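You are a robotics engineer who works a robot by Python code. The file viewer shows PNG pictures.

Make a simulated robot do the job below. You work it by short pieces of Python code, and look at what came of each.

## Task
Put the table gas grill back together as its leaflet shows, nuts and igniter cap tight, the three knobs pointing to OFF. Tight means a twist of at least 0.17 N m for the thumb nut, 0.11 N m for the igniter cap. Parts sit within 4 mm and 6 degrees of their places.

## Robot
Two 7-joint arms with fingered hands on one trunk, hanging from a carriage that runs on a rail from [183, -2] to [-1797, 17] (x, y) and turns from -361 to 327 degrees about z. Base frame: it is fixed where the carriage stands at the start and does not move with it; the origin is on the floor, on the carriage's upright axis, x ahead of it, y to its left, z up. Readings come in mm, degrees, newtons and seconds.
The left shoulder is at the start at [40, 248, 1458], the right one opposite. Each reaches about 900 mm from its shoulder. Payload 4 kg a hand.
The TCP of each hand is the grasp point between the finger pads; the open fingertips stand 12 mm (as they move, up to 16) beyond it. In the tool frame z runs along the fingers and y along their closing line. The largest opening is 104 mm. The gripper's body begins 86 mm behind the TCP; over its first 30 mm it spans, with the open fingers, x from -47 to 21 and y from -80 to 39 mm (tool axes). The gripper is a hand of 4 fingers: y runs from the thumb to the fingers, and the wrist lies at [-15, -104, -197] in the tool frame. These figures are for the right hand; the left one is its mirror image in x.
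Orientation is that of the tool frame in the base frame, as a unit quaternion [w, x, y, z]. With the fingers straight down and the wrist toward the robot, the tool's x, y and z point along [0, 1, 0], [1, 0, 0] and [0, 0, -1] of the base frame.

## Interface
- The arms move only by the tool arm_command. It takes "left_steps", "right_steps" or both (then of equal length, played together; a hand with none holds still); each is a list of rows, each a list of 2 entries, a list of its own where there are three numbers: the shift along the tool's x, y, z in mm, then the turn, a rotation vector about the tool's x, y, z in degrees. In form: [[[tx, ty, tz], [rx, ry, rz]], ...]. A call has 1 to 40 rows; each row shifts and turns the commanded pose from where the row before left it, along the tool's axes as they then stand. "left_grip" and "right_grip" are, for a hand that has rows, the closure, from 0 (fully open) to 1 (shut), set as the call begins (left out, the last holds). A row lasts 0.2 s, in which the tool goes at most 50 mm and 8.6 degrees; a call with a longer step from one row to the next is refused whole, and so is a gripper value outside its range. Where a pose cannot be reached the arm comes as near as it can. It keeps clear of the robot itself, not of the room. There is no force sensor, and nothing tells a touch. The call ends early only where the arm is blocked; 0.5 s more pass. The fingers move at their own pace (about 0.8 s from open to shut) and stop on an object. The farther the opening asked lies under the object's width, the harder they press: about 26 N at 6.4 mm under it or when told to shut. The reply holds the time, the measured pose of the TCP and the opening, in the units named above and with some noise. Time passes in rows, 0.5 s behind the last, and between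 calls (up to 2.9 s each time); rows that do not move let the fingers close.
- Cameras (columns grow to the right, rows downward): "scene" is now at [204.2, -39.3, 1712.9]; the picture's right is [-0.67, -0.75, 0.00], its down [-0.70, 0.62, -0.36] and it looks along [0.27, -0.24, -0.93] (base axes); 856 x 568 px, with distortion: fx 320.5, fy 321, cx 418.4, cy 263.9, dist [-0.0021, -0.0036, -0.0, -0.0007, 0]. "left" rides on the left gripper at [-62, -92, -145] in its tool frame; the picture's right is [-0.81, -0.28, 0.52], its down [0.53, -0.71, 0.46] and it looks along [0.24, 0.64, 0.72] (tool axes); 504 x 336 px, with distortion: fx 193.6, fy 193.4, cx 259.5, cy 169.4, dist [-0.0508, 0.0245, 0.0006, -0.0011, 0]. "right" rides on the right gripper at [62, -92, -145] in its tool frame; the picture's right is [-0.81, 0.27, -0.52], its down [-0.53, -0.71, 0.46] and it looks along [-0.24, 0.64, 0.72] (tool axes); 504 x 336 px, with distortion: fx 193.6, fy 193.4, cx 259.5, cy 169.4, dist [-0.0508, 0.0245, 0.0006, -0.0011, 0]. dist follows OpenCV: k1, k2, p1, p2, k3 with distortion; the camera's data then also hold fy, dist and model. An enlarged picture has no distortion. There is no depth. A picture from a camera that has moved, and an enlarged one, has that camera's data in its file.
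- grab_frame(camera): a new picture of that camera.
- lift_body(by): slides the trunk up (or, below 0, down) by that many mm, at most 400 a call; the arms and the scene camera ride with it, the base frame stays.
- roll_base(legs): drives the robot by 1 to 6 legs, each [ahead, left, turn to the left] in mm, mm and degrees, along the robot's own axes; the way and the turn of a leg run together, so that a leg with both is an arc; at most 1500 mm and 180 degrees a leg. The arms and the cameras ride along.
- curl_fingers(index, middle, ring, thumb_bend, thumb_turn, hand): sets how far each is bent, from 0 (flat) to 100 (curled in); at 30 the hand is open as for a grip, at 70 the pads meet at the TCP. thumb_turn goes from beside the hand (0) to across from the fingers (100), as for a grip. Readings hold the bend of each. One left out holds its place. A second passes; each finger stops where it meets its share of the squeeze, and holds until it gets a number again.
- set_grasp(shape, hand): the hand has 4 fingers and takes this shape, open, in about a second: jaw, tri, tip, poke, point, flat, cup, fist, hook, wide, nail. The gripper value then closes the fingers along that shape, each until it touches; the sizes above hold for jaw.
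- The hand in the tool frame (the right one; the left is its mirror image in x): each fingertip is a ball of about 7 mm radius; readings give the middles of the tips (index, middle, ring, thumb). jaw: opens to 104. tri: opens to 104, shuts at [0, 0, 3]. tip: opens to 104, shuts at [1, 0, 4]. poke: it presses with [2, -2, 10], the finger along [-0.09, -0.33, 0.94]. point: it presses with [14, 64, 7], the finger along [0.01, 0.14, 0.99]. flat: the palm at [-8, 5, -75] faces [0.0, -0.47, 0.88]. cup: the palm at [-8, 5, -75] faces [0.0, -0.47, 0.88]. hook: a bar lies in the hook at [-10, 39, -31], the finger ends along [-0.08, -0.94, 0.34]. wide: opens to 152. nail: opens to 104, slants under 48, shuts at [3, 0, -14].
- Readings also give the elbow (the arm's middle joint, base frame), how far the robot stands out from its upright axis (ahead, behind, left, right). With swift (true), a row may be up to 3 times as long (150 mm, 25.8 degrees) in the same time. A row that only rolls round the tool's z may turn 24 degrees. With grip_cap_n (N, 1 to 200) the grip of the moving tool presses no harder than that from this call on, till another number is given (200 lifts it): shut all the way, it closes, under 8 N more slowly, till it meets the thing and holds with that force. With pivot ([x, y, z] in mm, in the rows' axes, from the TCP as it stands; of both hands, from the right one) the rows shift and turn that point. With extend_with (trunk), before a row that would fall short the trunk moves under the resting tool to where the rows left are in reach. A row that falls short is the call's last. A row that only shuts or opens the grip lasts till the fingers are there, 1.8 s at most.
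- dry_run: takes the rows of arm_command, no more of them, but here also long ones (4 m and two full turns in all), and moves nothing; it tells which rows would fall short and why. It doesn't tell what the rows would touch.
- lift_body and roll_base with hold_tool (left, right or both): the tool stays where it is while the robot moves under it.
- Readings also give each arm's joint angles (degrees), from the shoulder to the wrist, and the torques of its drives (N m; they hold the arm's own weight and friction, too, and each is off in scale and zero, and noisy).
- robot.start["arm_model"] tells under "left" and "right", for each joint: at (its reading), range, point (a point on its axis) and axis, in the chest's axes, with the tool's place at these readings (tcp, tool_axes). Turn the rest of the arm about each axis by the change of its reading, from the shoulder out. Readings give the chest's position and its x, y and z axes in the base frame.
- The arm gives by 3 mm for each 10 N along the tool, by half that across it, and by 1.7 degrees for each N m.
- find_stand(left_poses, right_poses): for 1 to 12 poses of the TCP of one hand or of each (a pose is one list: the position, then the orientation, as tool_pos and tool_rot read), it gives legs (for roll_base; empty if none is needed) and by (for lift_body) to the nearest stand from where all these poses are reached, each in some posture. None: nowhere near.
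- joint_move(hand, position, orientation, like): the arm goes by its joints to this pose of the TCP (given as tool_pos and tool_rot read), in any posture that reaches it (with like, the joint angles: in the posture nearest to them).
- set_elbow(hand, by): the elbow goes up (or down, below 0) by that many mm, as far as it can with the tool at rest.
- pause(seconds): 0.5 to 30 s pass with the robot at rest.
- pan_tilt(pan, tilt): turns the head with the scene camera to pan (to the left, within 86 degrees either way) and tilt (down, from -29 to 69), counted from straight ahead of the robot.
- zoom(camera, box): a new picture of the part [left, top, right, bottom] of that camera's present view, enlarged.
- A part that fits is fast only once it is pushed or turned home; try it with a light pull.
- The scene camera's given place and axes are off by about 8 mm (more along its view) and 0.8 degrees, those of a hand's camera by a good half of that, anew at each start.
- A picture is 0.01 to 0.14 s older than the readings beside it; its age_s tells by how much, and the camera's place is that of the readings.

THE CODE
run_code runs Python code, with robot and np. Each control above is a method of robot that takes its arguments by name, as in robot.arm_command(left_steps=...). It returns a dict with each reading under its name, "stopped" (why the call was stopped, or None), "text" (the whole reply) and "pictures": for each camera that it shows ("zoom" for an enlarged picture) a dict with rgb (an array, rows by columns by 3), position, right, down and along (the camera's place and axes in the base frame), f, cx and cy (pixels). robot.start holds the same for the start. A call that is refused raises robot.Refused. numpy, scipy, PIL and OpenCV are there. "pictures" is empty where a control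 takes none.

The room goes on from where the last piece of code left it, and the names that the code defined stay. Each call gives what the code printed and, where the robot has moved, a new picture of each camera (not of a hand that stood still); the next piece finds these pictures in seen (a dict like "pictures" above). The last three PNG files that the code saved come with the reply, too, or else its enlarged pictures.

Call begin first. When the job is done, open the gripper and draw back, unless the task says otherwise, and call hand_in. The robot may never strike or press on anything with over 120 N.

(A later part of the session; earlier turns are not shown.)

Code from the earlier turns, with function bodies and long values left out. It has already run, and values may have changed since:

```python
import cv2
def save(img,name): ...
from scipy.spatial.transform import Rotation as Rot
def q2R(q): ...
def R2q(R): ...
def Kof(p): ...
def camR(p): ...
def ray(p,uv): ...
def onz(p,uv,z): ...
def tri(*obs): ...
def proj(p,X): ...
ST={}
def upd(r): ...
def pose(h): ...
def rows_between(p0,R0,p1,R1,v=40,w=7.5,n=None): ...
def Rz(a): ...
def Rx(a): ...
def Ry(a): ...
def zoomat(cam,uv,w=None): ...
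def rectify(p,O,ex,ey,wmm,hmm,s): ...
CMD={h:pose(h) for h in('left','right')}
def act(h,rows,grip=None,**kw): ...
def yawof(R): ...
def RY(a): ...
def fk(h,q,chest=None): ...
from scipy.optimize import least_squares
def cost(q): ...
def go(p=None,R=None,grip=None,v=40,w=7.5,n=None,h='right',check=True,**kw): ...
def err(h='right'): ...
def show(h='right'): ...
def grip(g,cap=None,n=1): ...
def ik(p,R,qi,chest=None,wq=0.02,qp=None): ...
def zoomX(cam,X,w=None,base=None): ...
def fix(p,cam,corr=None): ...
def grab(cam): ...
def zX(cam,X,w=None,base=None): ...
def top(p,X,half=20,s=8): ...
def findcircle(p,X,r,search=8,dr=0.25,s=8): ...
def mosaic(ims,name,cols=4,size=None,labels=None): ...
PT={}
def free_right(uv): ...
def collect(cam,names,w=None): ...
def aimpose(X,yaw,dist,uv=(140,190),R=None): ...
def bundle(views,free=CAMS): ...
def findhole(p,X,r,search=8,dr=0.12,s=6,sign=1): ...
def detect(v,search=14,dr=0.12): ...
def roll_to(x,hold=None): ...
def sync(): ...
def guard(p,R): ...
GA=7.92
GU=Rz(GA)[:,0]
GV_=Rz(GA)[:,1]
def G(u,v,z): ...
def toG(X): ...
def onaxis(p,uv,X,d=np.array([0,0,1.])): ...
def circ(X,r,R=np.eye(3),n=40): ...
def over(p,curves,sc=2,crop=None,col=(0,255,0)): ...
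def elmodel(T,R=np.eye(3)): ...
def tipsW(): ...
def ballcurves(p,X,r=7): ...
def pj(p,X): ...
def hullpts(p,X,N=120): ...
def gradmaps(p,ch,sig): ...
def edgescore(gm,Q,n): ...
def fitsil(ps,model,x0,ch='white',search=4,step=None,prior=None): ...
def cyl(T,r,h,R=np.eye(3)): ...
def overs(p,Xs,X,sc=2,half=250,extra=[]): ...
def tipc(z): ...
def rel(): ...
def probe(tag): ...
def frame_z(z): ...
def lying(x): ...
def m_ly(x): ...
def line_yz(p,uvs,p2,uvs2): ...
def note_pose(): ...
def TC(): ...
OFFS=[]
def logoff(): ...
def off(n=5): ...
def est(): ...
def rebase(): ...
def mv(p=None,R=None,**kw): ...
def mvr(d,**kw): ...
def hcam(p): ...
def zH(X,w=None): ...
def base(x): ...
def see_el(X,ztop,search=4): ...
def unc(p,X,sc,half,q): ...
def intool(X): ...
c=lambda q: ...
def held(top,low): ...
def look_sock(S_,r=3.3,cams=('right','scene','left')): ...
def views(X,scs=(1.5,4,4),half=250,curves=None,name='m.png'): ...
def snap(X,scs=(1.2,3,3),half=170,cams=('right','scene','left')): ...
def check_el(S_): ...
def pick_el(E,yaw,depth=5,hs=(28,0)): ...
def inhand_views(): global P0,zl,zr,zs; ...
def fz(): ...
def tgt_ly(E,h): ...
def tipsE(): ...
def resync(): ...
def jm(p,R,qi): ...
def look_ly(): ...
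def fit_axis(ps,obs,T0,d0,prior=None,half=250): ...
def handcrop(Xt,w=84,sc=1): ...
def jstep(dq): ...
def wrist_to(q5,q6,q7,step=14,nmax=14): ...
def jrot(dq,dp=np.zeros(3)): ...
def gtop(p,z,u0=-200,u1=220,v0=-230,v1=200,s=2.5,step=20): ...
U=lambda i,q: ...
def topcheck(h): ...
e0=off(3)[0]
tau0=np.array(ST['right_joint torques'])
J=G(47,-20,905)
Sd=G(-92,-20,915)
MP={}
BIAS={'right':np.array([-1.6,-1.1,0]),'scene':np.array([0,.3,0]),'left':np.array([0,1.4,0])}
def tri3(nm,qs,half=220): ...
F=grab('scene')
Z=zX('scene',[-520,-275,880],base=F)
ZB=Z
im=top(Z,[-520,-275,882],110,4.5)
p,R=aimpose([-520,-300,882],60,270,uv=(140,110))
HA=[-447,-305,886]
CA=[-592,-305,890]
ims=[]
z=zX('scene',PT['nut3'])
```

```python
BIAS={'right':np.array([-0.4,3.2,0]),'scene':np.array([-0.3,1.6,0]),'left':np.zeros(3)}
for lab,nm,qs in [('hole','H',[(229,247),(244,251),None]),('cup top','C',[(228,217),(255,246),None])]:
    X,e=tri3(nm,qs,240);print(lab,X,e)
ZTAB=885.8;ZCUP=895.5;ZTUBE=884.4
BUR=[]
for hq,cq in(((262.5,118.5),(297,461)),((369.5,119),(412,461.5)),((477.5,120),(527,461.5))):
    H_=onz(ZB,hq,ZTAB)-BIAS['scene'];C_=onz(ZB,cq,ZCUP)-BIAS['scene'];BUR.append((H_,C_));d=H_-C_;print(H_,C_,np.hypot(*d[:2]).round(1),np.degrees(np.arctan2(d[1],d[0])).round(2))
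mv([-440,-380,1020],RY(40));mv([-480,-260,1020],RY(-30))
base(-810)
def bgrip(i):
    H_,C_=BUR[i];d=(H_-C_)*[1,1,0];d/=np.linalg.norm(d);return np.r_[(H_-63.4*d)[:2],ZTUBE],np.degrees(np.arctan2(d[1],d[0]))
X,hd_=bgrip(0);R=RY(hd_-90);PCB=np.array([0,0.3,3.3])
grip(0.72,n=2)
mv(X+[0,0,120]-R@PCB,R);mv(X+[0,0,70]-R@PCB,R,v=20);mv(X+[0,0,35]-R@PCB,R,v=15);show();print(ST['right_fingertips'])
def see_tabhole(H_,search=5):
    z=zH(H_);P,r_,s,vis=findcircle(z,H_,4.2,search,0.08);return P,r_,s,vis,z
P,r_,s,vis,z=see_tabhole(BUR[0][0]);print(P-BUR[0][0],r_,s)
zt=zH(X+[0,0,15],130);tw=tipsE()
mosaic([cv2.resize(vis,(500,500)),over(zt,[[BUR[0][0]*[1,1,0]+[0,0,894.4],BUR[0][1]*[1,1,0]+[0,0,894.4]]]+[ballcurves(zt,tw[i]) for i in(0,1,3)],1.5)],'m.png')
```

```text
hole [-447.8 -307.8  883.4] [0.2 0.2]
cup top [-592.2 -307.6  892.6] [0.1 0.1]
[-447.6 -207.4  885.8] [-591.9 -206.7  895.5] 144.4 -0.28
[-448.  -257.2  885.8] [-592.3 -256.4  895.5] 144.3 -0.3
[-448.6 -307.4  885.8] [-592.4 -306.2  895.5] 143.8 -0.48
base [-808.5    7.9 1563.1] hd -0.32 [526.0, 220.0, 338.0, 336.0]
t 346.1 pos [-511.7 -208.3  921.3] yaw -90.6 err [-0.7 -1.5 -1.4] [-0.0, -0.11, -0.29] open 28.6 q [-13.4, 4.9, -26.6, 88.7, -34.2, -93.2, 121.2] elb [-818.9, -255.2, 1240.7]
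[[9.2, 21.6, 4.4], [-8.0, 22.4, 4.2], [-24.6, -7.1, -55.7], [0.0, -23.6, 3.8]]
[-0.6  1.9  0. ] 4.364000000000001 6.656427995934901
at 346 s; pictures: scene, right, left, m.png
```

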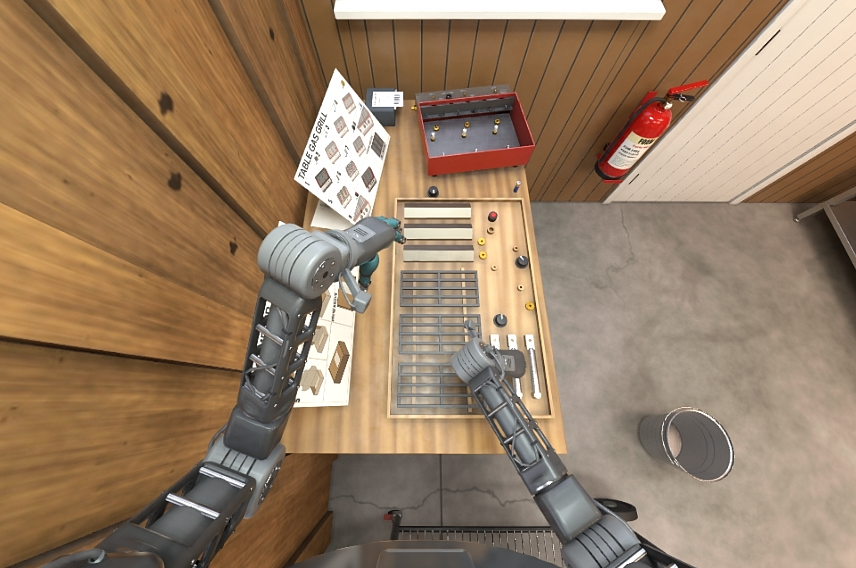

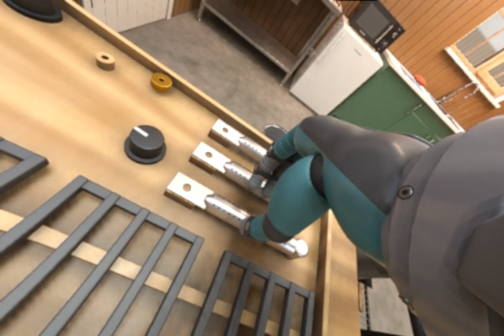

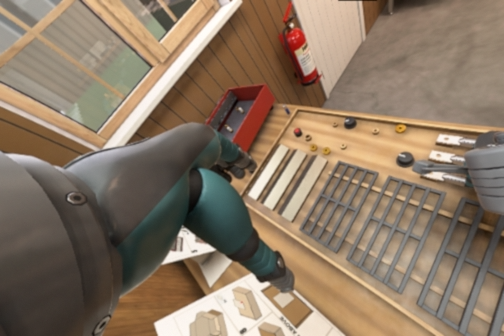

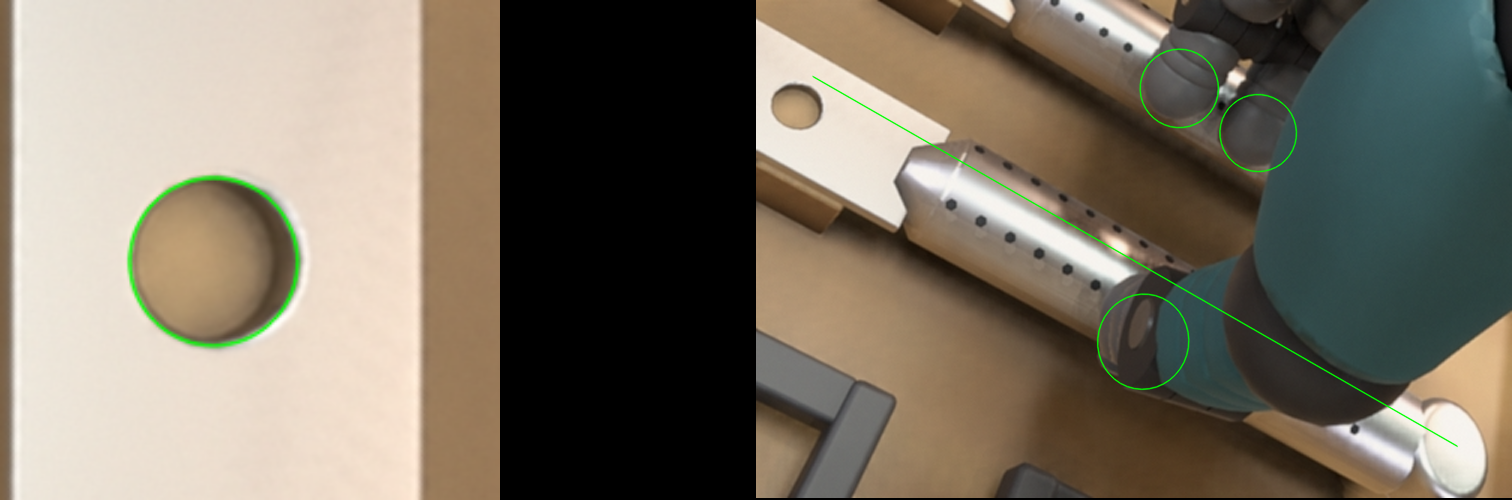

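```python
ZTAB=883.6;ZCUP=893;ZTUBE=882.2
BUR=[]
for hq,cq in(((262.5,118.5),(297,461)),((369.5,119),(412,461.5)),((477.5,120),(527,461.5))):
    BUR.append((onz(ZB,hq,ZTAB)-BIAS['scene'],onz(ZB,cq,ZCUP)-BIAS['scene']))
def pick_burner(i):
    X,hd_=bgrip(i);R=RY(-0.35-90)
    P,r_,s,vis,z=see_tabhole(BUR[i][0]);d=P-BUR[i][0];print('hole off',d,round(s,1));assert np.linalg.norm(d)<4 and s>3
    e0=off()[0]
    for h in(18,8,0):
        mv(X+d+[0,0,h]-R@PCB-e0,R,v=8);print(h,OFFS[-1][0]-e0)
        if OFFS[-1][0][2]-e0[2]>3: raise RuntimeError('blocked')
    P,r_,s,vis,z=see_tabhole(BUR[i][0]);print('hole in tool before',intool(P))
    grip(1.0,cap=20,n=3);print(ST['right_opening'],ST['right_fingertips'])
    P,r_,s,vis,z=see_tabhole(BUR[i][0]);print('hole in tool after',intool(P))
    mvr([0,0,10],v=5);mvr([0,0,50],v=17);print(ST['right_opening'],ST['right_fingertips'])
    return intool(P+[0,0,60])
HOLE=pick_burner(0)
```

```text
hole off [-0.7  1.3  0. ] 6.5
18 [0.2 0.5 1.1]
8 [ 0.4  0.4 -0.4]
0 [ 0.5 -0.2 -0.6]
hole in tool before [63.9  1.1  1.9]
15.3 [[9.6, 15.2, 4.3], [-10.5, 15.4, 3.8], [-25.3, -6.3, -63.6], [0.4, -14.5, 1.4]]
hole in tool after [63.8  4.4  1.9]
15.2 [[9.6, 15.2, 4.3], [-9.6, 14.6, 4.8], [-24.7, -4.9, -66.3], [0.4, -14.5, 1.4]]
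at 352 s; pictures: scene, right, 1108_zoom.png, 1116_zoom.png, 1119_zoom.png
```

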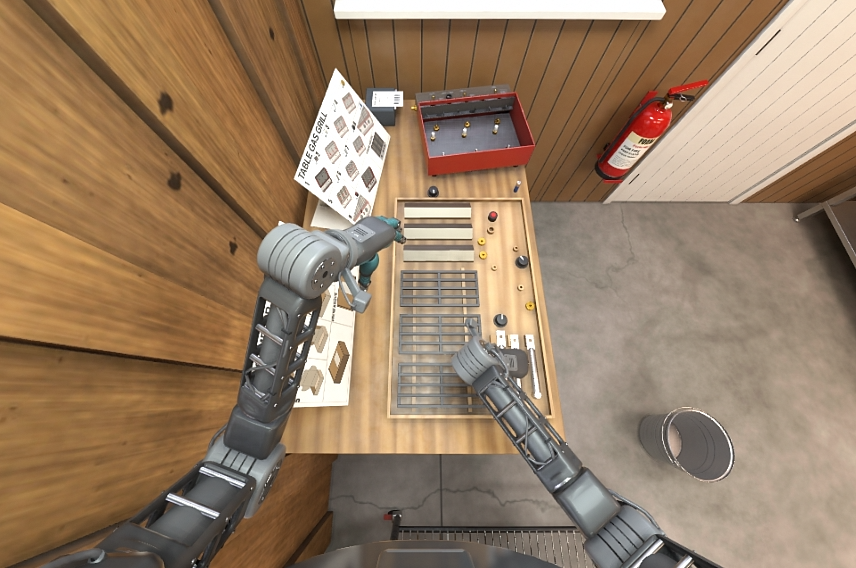

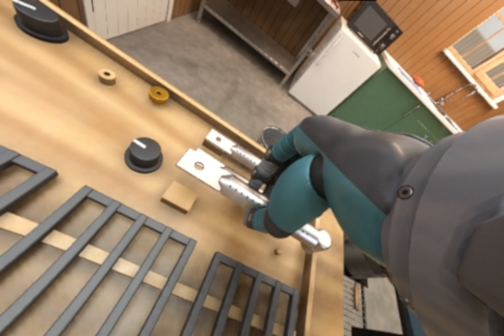

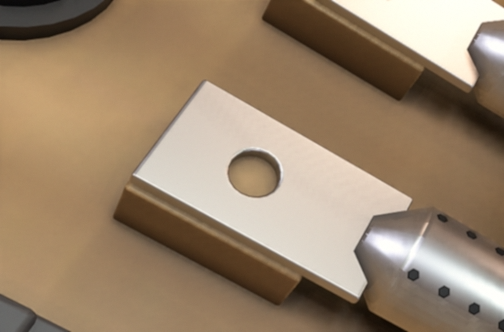

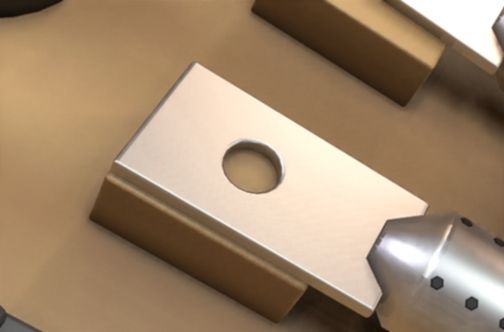

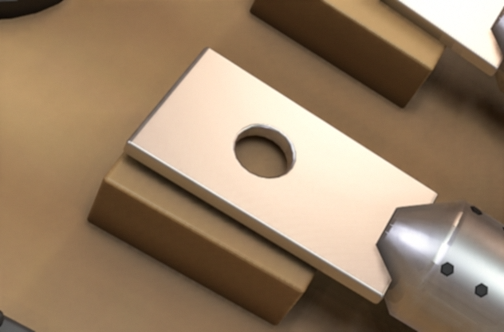

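```python
def carry_burner():
    mv([-490,-220,1060],RY(-80),v=30)
    mv([-440,-220,1060],RY(0),w=6.5);mv([-440,-220,1060],RY(GA+90),w=6.5);show()
    base(-180)
carry_burner()
VB=[95.2,-20.55,-136.3]
R=RY(GA+90)
mv(G(-32.4,VB[1],1030),R);mv(G(-32.4,VB[1],985),R,v=15);show()
pe,Re=est()
HW=pe+Re@[63.8,4.4,1.9];CW=pe+Re@[-80,-1,-7.5]
ims=[]
for nm,X in(('H',HW),('C',CW)):
    for cam,sc in(('right',1.3),('scene',2.6),('left',2.2)):
        z=zH(X) if cam=='right' else zX(cam,X);MP[nm,cam]=(z,X,sc);ims.append(over(z,[[X]],sc,(X,220)))
mosaic(ims,'m.png',3)
```

```text
t 359.8 pos [-441.3 -220.4 1060.6] yaw 97.9 err [-1.3 -0.4  0.6] [0.22, 0.13, -0.01] open 14.7 q [36.0, 61.3, -73.0, 100.5, 99.6, -49.6, -79.0] elb [-656.2, -512.9, 1423.2]
base [-190.     2.1 1564.7] hd 0.06 [526.0, 94.0, 338.0, 593.0]
t 365.8 pos [ 261.5 -185.1  985.9] yaw 97.9 err [ 0.1 -0.3  0.9] [-0.11, -0.12, -0.01] open 15.8 q [38.1, 40.9, -71.5, 73.5, 99.0, -53.2, -86.6] elb [22.0, -438.1, 1356.3]
at 366 s; pictures: scene, right, left, m.png
```

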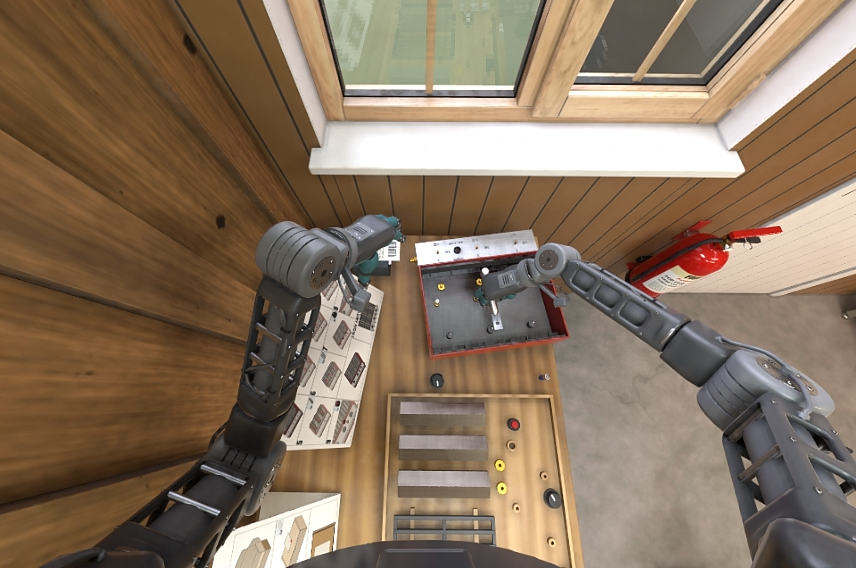

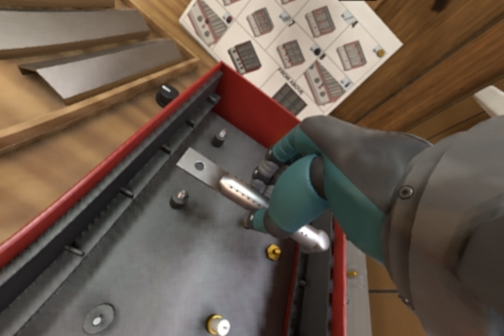

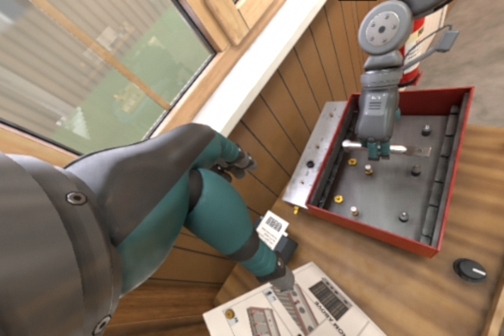

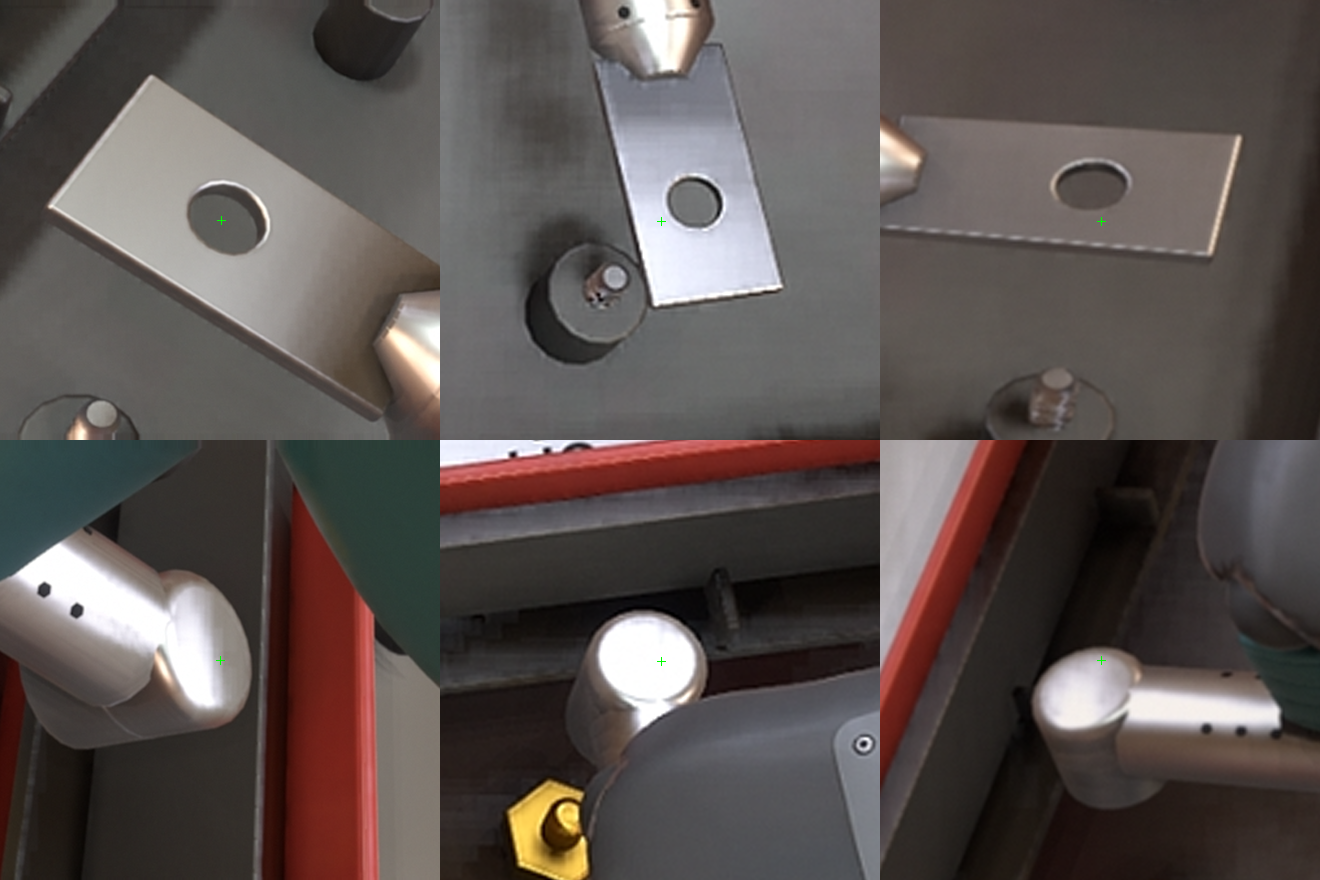

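```python
CI=['right','scene','left']
BM=dict(hole=[143.7,0,0],eL=[159.5,11,0],eR=[159.5,-11,0],iL=[117.5,11,0],iR=[117.5,-11,0],cup=[0,0,9.3])
def fit_pose(obs,model,p0,R0,shift_sig=0.6,half=220):
    def res(x):
        Rb=Rot.from_rotvec(x[3:6]/100).as_matrix()@R0;out=[]
        for nm,cam,k,q in obs:
            z,X,sc=MP[nm,cam];o,v=ray(z,unc(z,X,sc,half,q));i=CI.index(cam)
            out.append(np.cross(v,x[:3]+Rb@model[k]+x[6+3*i:9+3*i]+BIAS[cam]-o)/(.6 if k=='cup' else .3))
        return np.r_[np.concatenate(out),x[6:]/shift_sig]
    s=least_squares(res,np.r_[p0,np.zeros(12)]);print('res max',np.abs(s.fun).max().round(1),'shifts',s.x[6:])
    return s.x[:3],Rot.from_rotvec(s.x[3:6]/100).as_matrix()@R0
def bias_from(nm,X,qs,half=220):
    for cam,q in zip(CI,qs):
        z,Xc,sc=MP[nm,cam];BIAS[cam]=onz(z,unc(z,Xc,sc,half,q),X[2])-X
    print({k:v[:2] for k,v in BIAS.items()})
bias_from('H',G(-95.8,VB[1],930.4),[(99,411),(174,276),(177,378)])
# burner frame: x to the tab, z up, so its +y is the grill's right (-v)
obs=[('H','right','hole',(228,217)),('H','right','eR',(152,76)),('H','right','eL',(50,207)),('H','right','iL',(381,409)),
('H','scene','hole',(254,202)),('H','scene','eR',(214,306)),('H','scene','eL',(341,289)),('H','scene','iR',(155,62)),('H','scene','iL',(281,44)),
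('H','left','hole',(211,184)),('H','left','eR',(331,255)),('H','left','eL',(361,136)),('H','left','iL',(22,117)),
('C','right','cup',(206,208)),('C','scene','cup',(208,217)),('C','left','cup',(207,243))]
RB0=Rz(GA+180)
pb,Rb=fit_pose(obs,BM,CW-[0,0,9],RB0)
print('cup',toG(pb),'hole',toG(pb+Rb@BM['hole']),'rpy',np.degrees(Rot.from_matrix(RB0.T@Rb).as_rotvec()))
print('in tool',intool(pb),intool(pb+Rb@BM['hole']))
```

```text
{'right': array([-1.2,  0.8]), 'scene': array([0. , 0.3]), 'left': array([0.4, 2.2])}
res max 2.0 shifts [ 0.1  1.1 -0.1 -0.2 -0.6  0.1  0.  -0.5  0.1]
cup [ 48.5 -20.6 980.5] hole [-94.9 -21.1 989. ] rpy [-1.5 -3.4  0.1]
in tool [-81.    0.7   5.3] [62.4 -0.  -3.1]
at 366 s; pictures: none, as the robot has not moved
```

```python
BP=[pb,Rb]
def move_part(pt,Rt,**kw):
    pb,Rb=BP;dR=Rt@Rb.T;pc,Rc_=CMD['right']
    guard(pt+dR@(pc-pb),dR@Rc_);go(pt+dR@(pc-pb),dR@Rc_,**kw);BP[:]=[np.array(pt,float),Rt];return logoff()
def shifted(z,cam):
    z2=dict(z);z2['position']=z['position']-BIAS[cam];return z2
def look_burner(v,half=200):
    pb,Rb=BP;HW=pb+Rb@BM['hole'];CW=pb+Rb@BM['cup'];ims=[]
    for nm,X in(('H',HW),('C',CW)):
        obs=[]
        for cam,sc in(('right',1.2),('scene',3),('left',3)):
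            z=shifted(zH(X) if cam=='right' else zX(cam,X),cam);MP[nm,cam]=(z,X,sc)
            if nm=='H': P,r_,s,_=findcircle(z,X,4.3,4,.06);cur=[circ(P,r_)]
            else:
                x,s=fitsil([z],lambda x:[cyl([x[0],x[1],X[2]-1],11.2,26)],X[:2],ch='any',search=3);P=np.r_[x,X[2]];cur=[circ(P-[0,0,1],11.2),circ(P-[0,0,27],11.2)]
            print(nm,cam,(toG(P)-toG(X))[:2],'s %.1f'%s,end=' | ');obs.append((z,proj(z,P)))
            ims.append(over(z,cur,sc,(X-[0,0,6],half)))
        X3,e=tri(*obs);print('\n  ->',nm,toG(X3)-[-95.8 if nm=='H' else 47.6,v,0],e)
    mosaic(ims,'m.png',3)
def seat(v,h): return G(47.75,v,918.6+h)
move_part(seat(VB[1],55),RB0,v=10,w=2);move_part(seat(VB[1],20),RB0,v=10)
look_burner(VB[1])
```

```text
H right [0.7 0.5] s 5.5 | H scene [-1.   0.3] s 7.1 | H left [-1.   0.3] s 4.4 | 
  -> H [ -0.6   0.3 938.6] [1.1 0.6 0.6]
C right [0.2 1.8] s 2.9 | C scene [-3.1  2.4] s 4.8 | C left [-2.8  3. ] s 3.8 | 
  -> C [ -2.    2.1 947.9] [1.8 0.9 1. ]
at 368 s; pictures: scene, right, m.png
```

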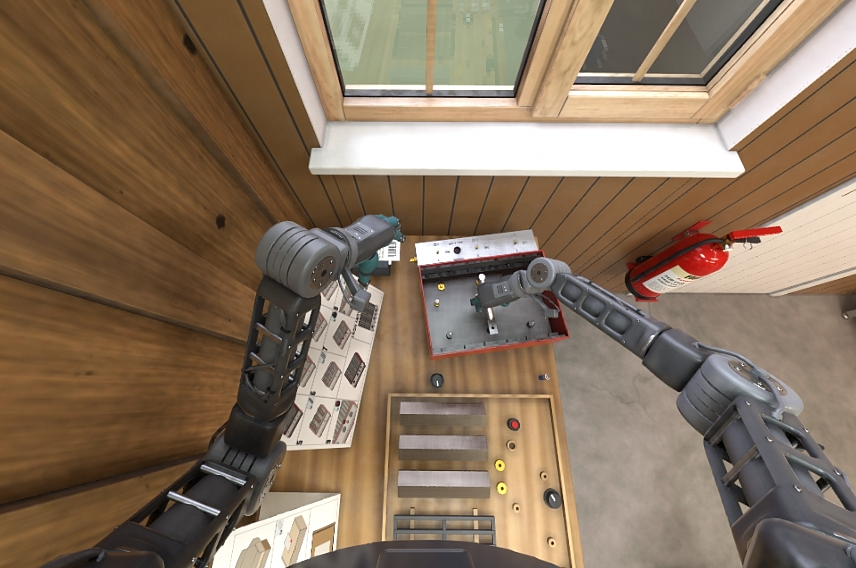

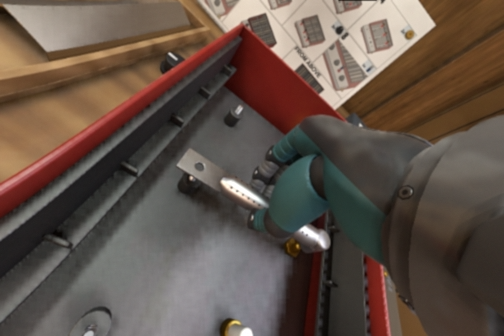

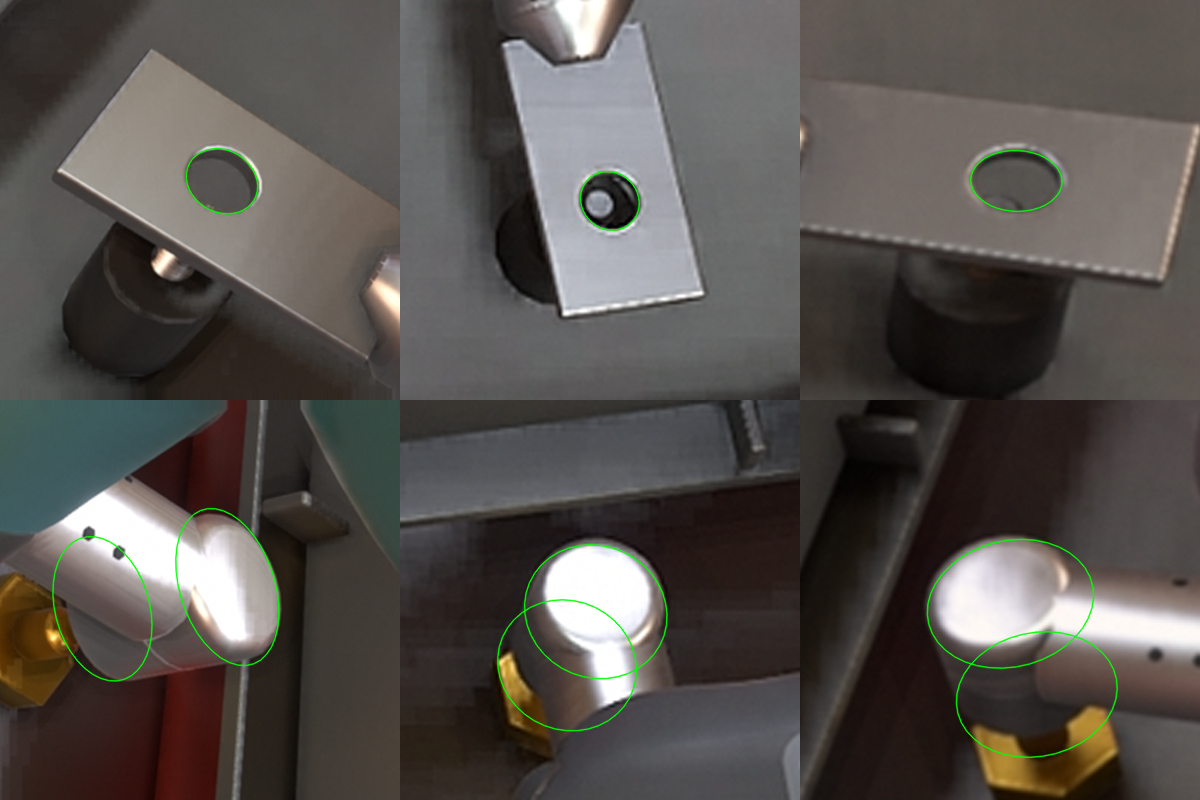

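```python
def look_burner(v,half=200):
    pb,Rb=BP;HW=pb+Rb@BM['hole'];CW=pb+Rb@BM['cup'];ims=[];out={}
    for nm,X in(('H',HW),('C',CW)):
        obs=[]
        for cam,sc in(('right',1.2),('scene',3),('left',3)):
            z=shifted(zH(X) if cam=='right' else zX(cam,X),cam);MP[nm,cam]=(z,X,sc)
            if nm=='H': P,r_,s,_=findcircle(z,X,4.3,4,.06);cur=[circ(P,r_)]
            else:
                x,s=fitsil([z],lambda x:[np.r_[circ([x[0],x[1],X[2]-1.2],9.8),circ([x[0],x[1],X[2]-26],10.2)]],X[:2],ch='any',search=3);P=np.r_[x,X[2]];cur=[circ(P-[0,0,1.2],9.8),circ(P-[0,0,26],10.2)]
            print(nm,cam,(toG(P)-toG(X))[:2],'s %.1f'%s,end=' | ');obs.append((z,proj(z,P)))
            ims.append(over(z,cur,sc,(X,half)))
        X3,e=tri(*obs);out[nm]=toG(X3)-[-95.8 if nm=='H' else 47.6,v,0];print('\n  ->',nm,out[nm],e,'s+l',toG(tri(*obs[1:])[0])-[-95.8 if nm=='H' else 47.6,v,0])
    mosaic(ims,'m.png',3);return out
o=look_burner(VB[1])
```

```text
H right [0.7 0.5] s 5.6 | H scene [-1.   0.3] s 7.1 | H left [-1.   0.3] s 4.3 | 
  -> H [ -0.6   0.3 938.6] [1.1 0.6 0.6] s+l [ -1.2   0.3 938.6]
C right [1.8 1.5] s 3.1 | C scene [-1.5  1. ] s 5.9 | C left [-1.   1.5] s 4.8 | 
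  -> C [ -0.8   1.1 948.7] [1.4 0.8 0.8] s+l [ -0.5   0.5 946.1]
at 368 s; pictures: m.png
```

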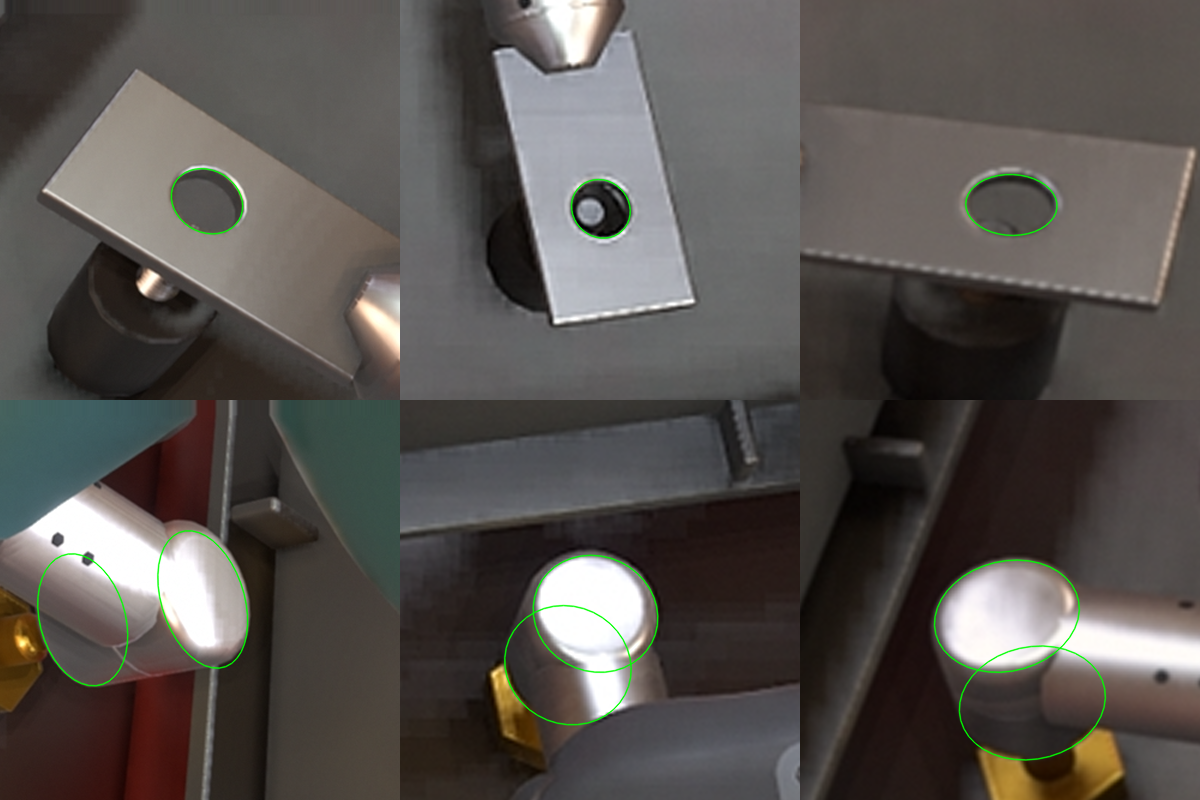

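```python
def shift_part(d,**kw): return move_part(BP[0]+np.array(d,float),BP[1],**kw)
def ends(v,half=130):
    out=[]
    for X in(G(-95.8,v,920),G(47.6,v,912)):
        for cam,sc in(('right',.8),('left',2)):
            z=zH(X) if cam=='right' else zX(cam,X);out.append(over(z,[],sc,(X,half)))
    return out
def lower(steps,fmax=8,pics=None):
    global tau0,e0
    ims=[]
    for d in steps:
        e=shift_part([0,0,d],v=2.5);f=fz();print('z %.1f'%BP[0][2],e-e0,'F',f,ST['right_opening'])
        if pics: ims+=pics()
        if f[2]>fmax: break
    return ims
shift_part(0.9*GU-0.6*GV_+[0,0,-3]);e0=off(3)[0];tau0=np.array(ST['right_joint torques'])
ims=lower([-5,-4,-4,-3,-2,-2],pics=lambda:ends(VB[1]))
mosaic(ims,'m.png',4)
```

```text
z 930.6 [ 0.4  0.3 -0. ] F [-0.2 -0.2 -0.3] 16.0
z 926.6 [ 0.2 -0.  -0. ] F [ 0.3 -0.1 -1. ] 16.0
z 922.6 [-0.3  1.4  0.3] F [-0.2 -0.4 -0.4] 16.0
z 919.6 [ 0.6  0.2 -0.8] F [ 0.1 -0.2  0.2] 16.0
z 917.6 [ 1.   0.2 -0.5] F [ 0.5 -0.5  0.4] 16.0
z 915.6 [0.9 1.  1. ] F [-0.9 -0.1  4.9] 16.1
at 373 s; pictures: scene, right, m.png
```

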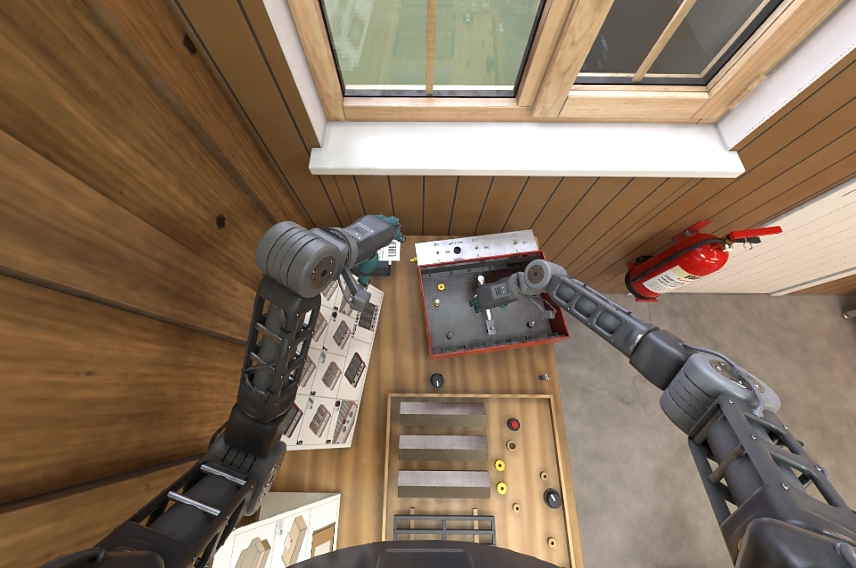

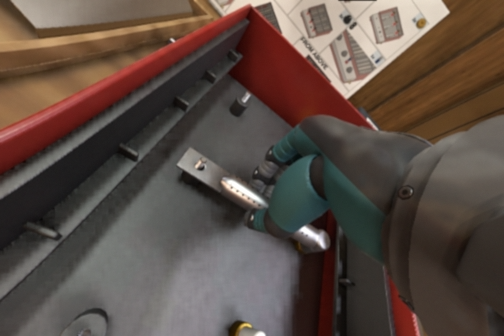

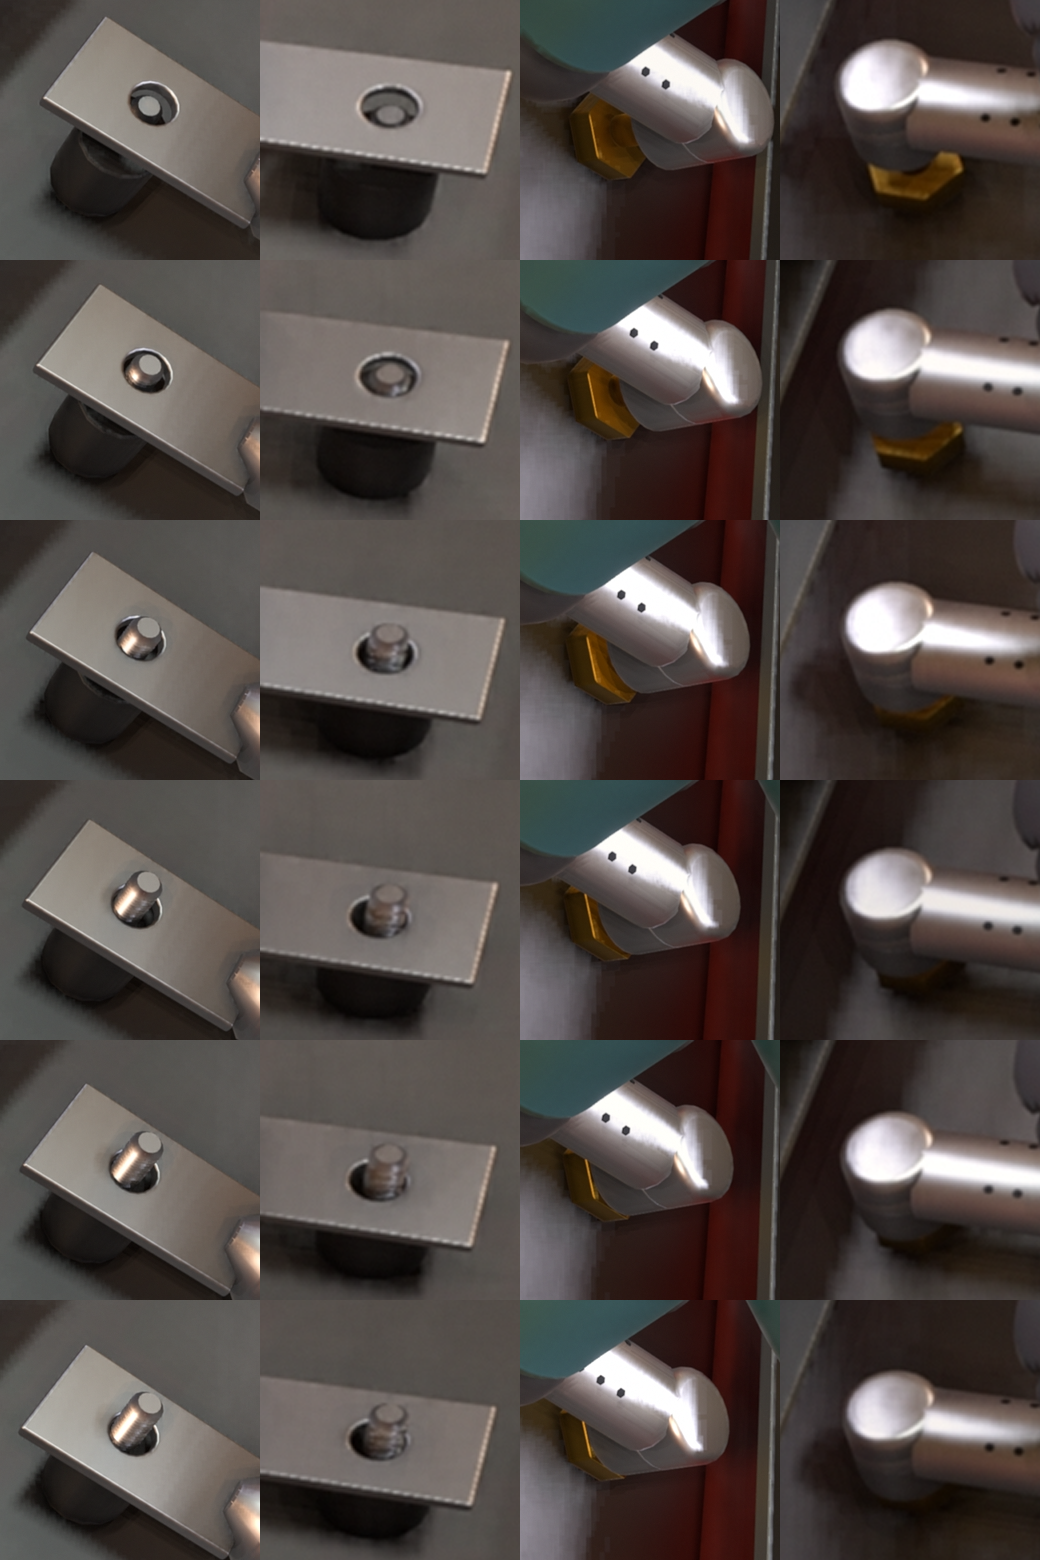

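```python
lower([-1.5,-1],fmax=9)
def release(g,up=45,**kw):
    grip(g,n=3);OFFS[:]=[(e0,OFFS[-1][1])]*3
    mvr([0,0,up],v=12)
release(0.72);mvr([0,-70,80],v=30)
BP[:]=[seat(VB[1],0),RB0]
o=look_burner(VB[1])
```

```text
z 914.1 [0.9 1.1 2.1] F [-0.8 -0.6  6.1] 16.1
z 913.1 [ 1.3 -0.   2.1] F [-2.5 -1.5  9. ] 16.0
H right [ 2.1 -0.7] s 4.9 | H scene [0.9 0. ] s 4.7 | H left [ 0.9 -0.2] s 3.6 | 
  -> H [  1.2  -0.3 918. ] [0.8 0.4 0.5] s+l [  0.7   0.1 919.1]
C right [-15.7 -21.1] s 1.7 | C scene [0.2 1.1] s 4.9 | C left [0.5 1.4] s 4.1 | 
  -> C [  4.8  -7.3 904.3] [6.4 4.  4.9] s+l [  0.8   0.8 926.9]
at 378 s; pictures: scene, right, m.png
```

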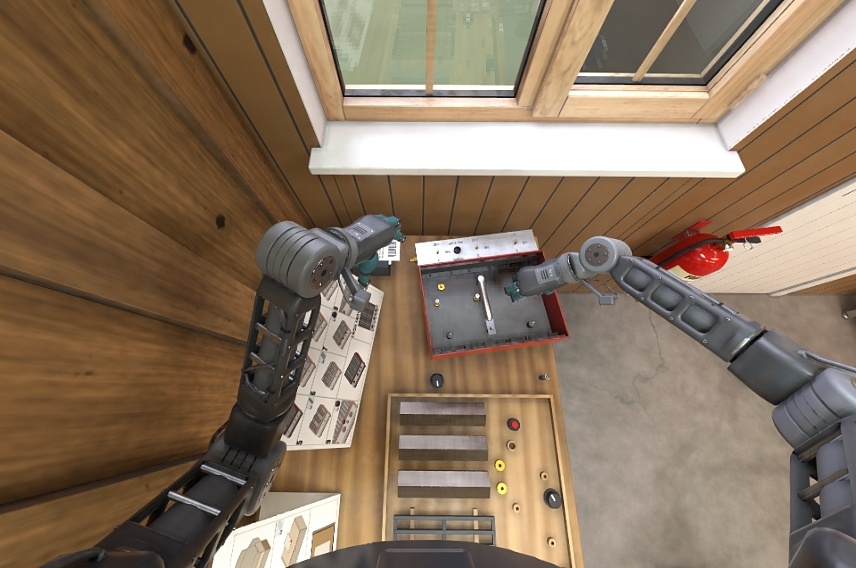

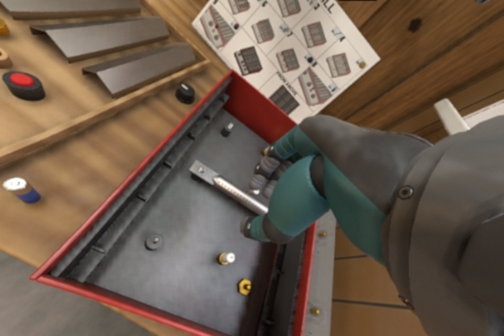

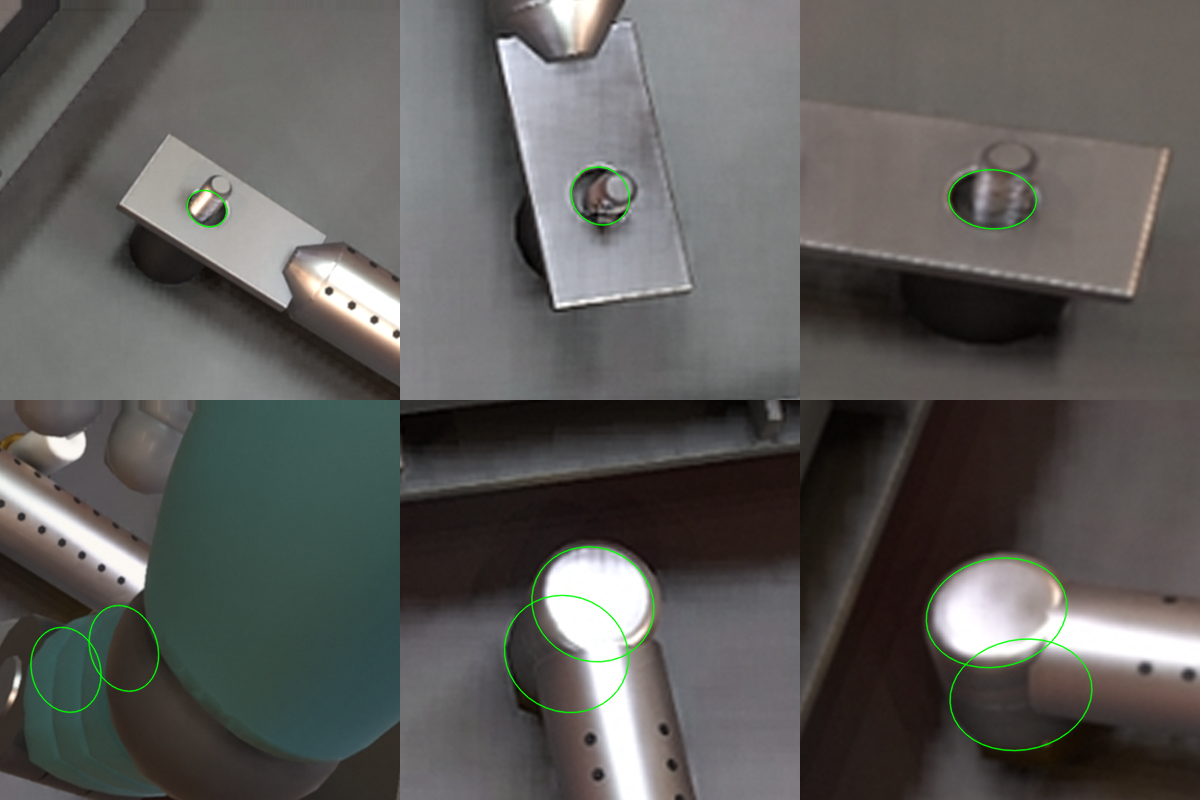

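```python
def fetch_burner(i):
    mv([200,-260,1070],RY(40));mv([160,-260,1060],RY(-30))
    base(-810)
    X,hd_=bgrip(i);R=RY(-90.35);grip(0.73,n=2)
    mv(X+[0,0,120]-R@PCB,R);mv(X+[0,0,70]-R@PCB,R,v=20);mv(X+[0,0,35]-R@PCB,R,v=15);show()
    pick_burner(i);carry_burner()
def hover_burner(v):
    global HW,CW
    R=RY(GA+90);mv(G(-32.4,v,1030),R);mv(G(-32.4,v,990),R,v=15);show()
    pe,Re=est();HW=pe+Re@[62.4,0,-3];CW=pe+Re@[-81,0.7,-4];ims=[]
    for nm,X in(('H',HW),('C',CW)):
        for cam,sc in(('right',1.3),('scene',2.6),('left',2.2)):
            z=zH(X) if cam=='right' else zX(cam,X);MP[nm,cam]=(z,X,sc);ims.append(over(z,[[X]],sc,(X,220)))
    for cam,sc in(('right',1.3),('scene',2.6),('left',2.2)):
        X=G(-95.8,v,930.4);z=zH(X) if cam=='right' else zX(cam,X);MP['S',cam]=(z,X,sc);ims.append(over(z,[[X]],sc,(X,220)))
    mosaic(ims,'m.png',3)
fetch_burner(1);hover_burner(VB[0])
```

```text
base [-812.6    7.  1557.8] hd 0.23 [526.0, 94.0, 337.0, 577.0]
t 391.3 pos [-510.3 -258.6  919.8] yaw -90.3 err [ 0.9 -1.4 -0.7] [0.0, 0.11, 0.01] open 26.5 q [-6.8, 23.3, -38.9, 92.4, -14.1, -97.1, 131.8] elb [-782.5, -348.9, 1250.2]
hole off [-0.9 -5.2  0. ] 6.7
Traceback (most recent call last):
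  File "code88", line 18, in <module>
    fetch_burner(1);hover_burner(VB[0])
    ~~~~~~~~~~~~^^^
  File "code88", line 7, in fetch_burner
    pick_burner(i);carry_burner()
    ~~~~~~~~~~~^^^
  File "code81", line 8, in pick_burner
    P,r_,s,vis,z=see_tabhole(BUR[i][0]);d=P-BUR[i][0];print('hole off',d,round(s,1));assert np.linalg.norm(d)<4 and s>3
                                                                                            ^^^^^^^^^^^^^^^^^^^^^^^^^^^
AssertionError
at 391 s; pictures: scene, right, left, 1287_zoom.png
```

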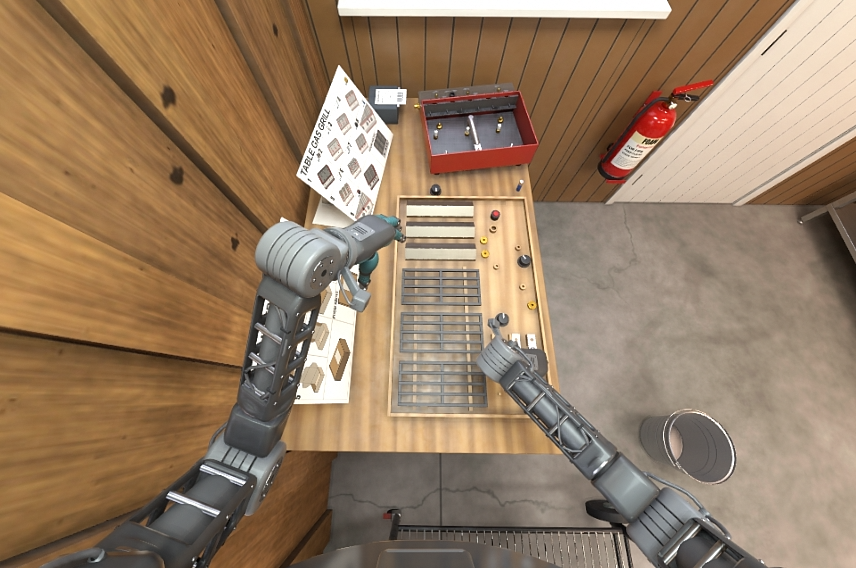

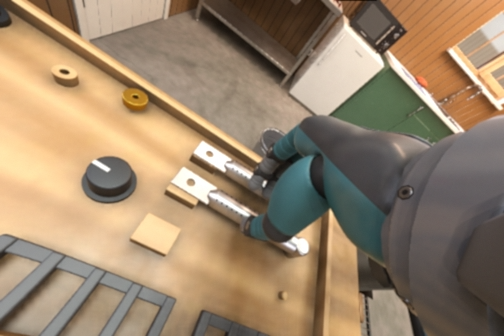

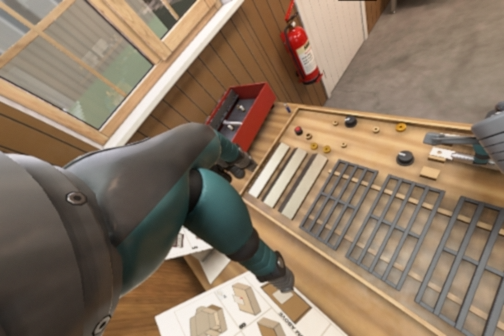

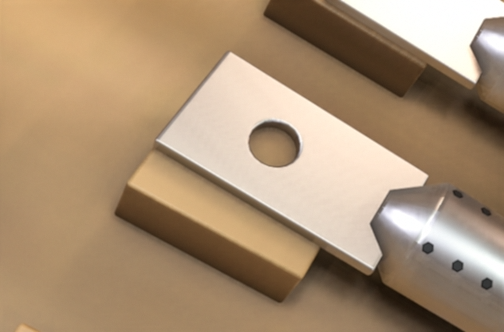

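```python
def pick_burner(i):
    P,r_,s,vis,z=see_tabhole(BUR[i][0],8);assert s>3
    C_=BUR[i][1];zc=zH(C_-[0,0,8])
    x,s2=fitsil([zc],lambda x:[np.r_[circ([x[0],x[1],C_[2]-1.2],9.8),circ([x[0],x[1],C_[2]-26],10.2)]],C_[:2],ch='any',search=3)
    print('hole off',P-BUR[i][0],'cup off',x-C_[:2],round(s2,1))
    dc=np.clip(x-C_[:2],-2,2)
    d=np.r_[P[:2]-C_[:2]-dc,0];d/=np.linalg.norm(d);X=np.r_[(P-66*d)[:2],ZTUBE];yw=np.degrees(np.arctan2(d[1],d[0]));R=RY(yw-90);print('heading',yw)
    e0=off()[0]
    for h in(30,18,8,0):
        mv(X+[0,0,h]-R@PCB-e0,R,v=8);print(h,OFFS[-1][0]-e0)
        if OFFS[-1][0][2]-e0[2]>3: raise RuntimeError('blocked')
    P,r_,s,vis,z=see_tabhole(P);print('hole in tool before',intool(P))
    grip(1.0,cap=20,n=3);print(ST['right_opening'],ST['right_fingertips'])
    P,r_,s,vis,z=see_tabhole(P);print('hole in tool after',intool(P))
    mvr([0,0,10],v=5);mvr([0,0,50],v=17);print(ST['right_opening'],ST['right_fingertips'])
    assert 12<ST['right_opening']<22
pick_burner(1);carry_burner();hover_burner(VB[0])
```

```text
hole off [-0.9 -5.3  0. ] cup off [ 0.1 -0.7] 3.7
heading -2.0845648633688216
30 [ 0.9  0.1 -0.6]
18 [ 0.5 -0.5 -0.1]
8 [-0.1 -0.4  0.3]
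0 [ 0.2 -0.7  0.8]
hole in tool before [66.1  0.   1.8]
14.8 [[8.9, 14.0, 3.9], [-8.9, 13.9, 2.6], [-24.7, -5.9, -62.7], [-1.0, -16.3, 2.7]]
hole in tool after [66.4  3.5  1.8]
14.8 [[8.9, 14.0, 3.9], [-8.9, 13.9, 2.6], [-25.5, -4.4, -66.1], [-1.0, -16.3, 2.7]]
t 406.7 pos [-439.4 -219.4 1059.9] yaw 97.8 err [ 0.6  0.6 -0.1] [-0.23, -0.02, -0.12] open 14.9 q [42.8, 62.7, -80.8, 101.2, 101.9, -46.8, -78.3] elb [-647.3, -517.0, 1431.5]
base [-187.2    1.1 1558.7] hd 0.06 [526.0, 94.0, 337.0, 595.0]
t 413.2 pos [245.3 -70.  991.2] yaw 98.1 err [-0.2  0.2  1.2] [0.11, 0.12, 0.23] open 14.9 q [44.8, 32.8, -83.9, 77.7, 94.4, -44.7, -70.8] elb [59.1, -397.1, 1355.6]
at 413 s; pictures: scene, right, left, m.png
```

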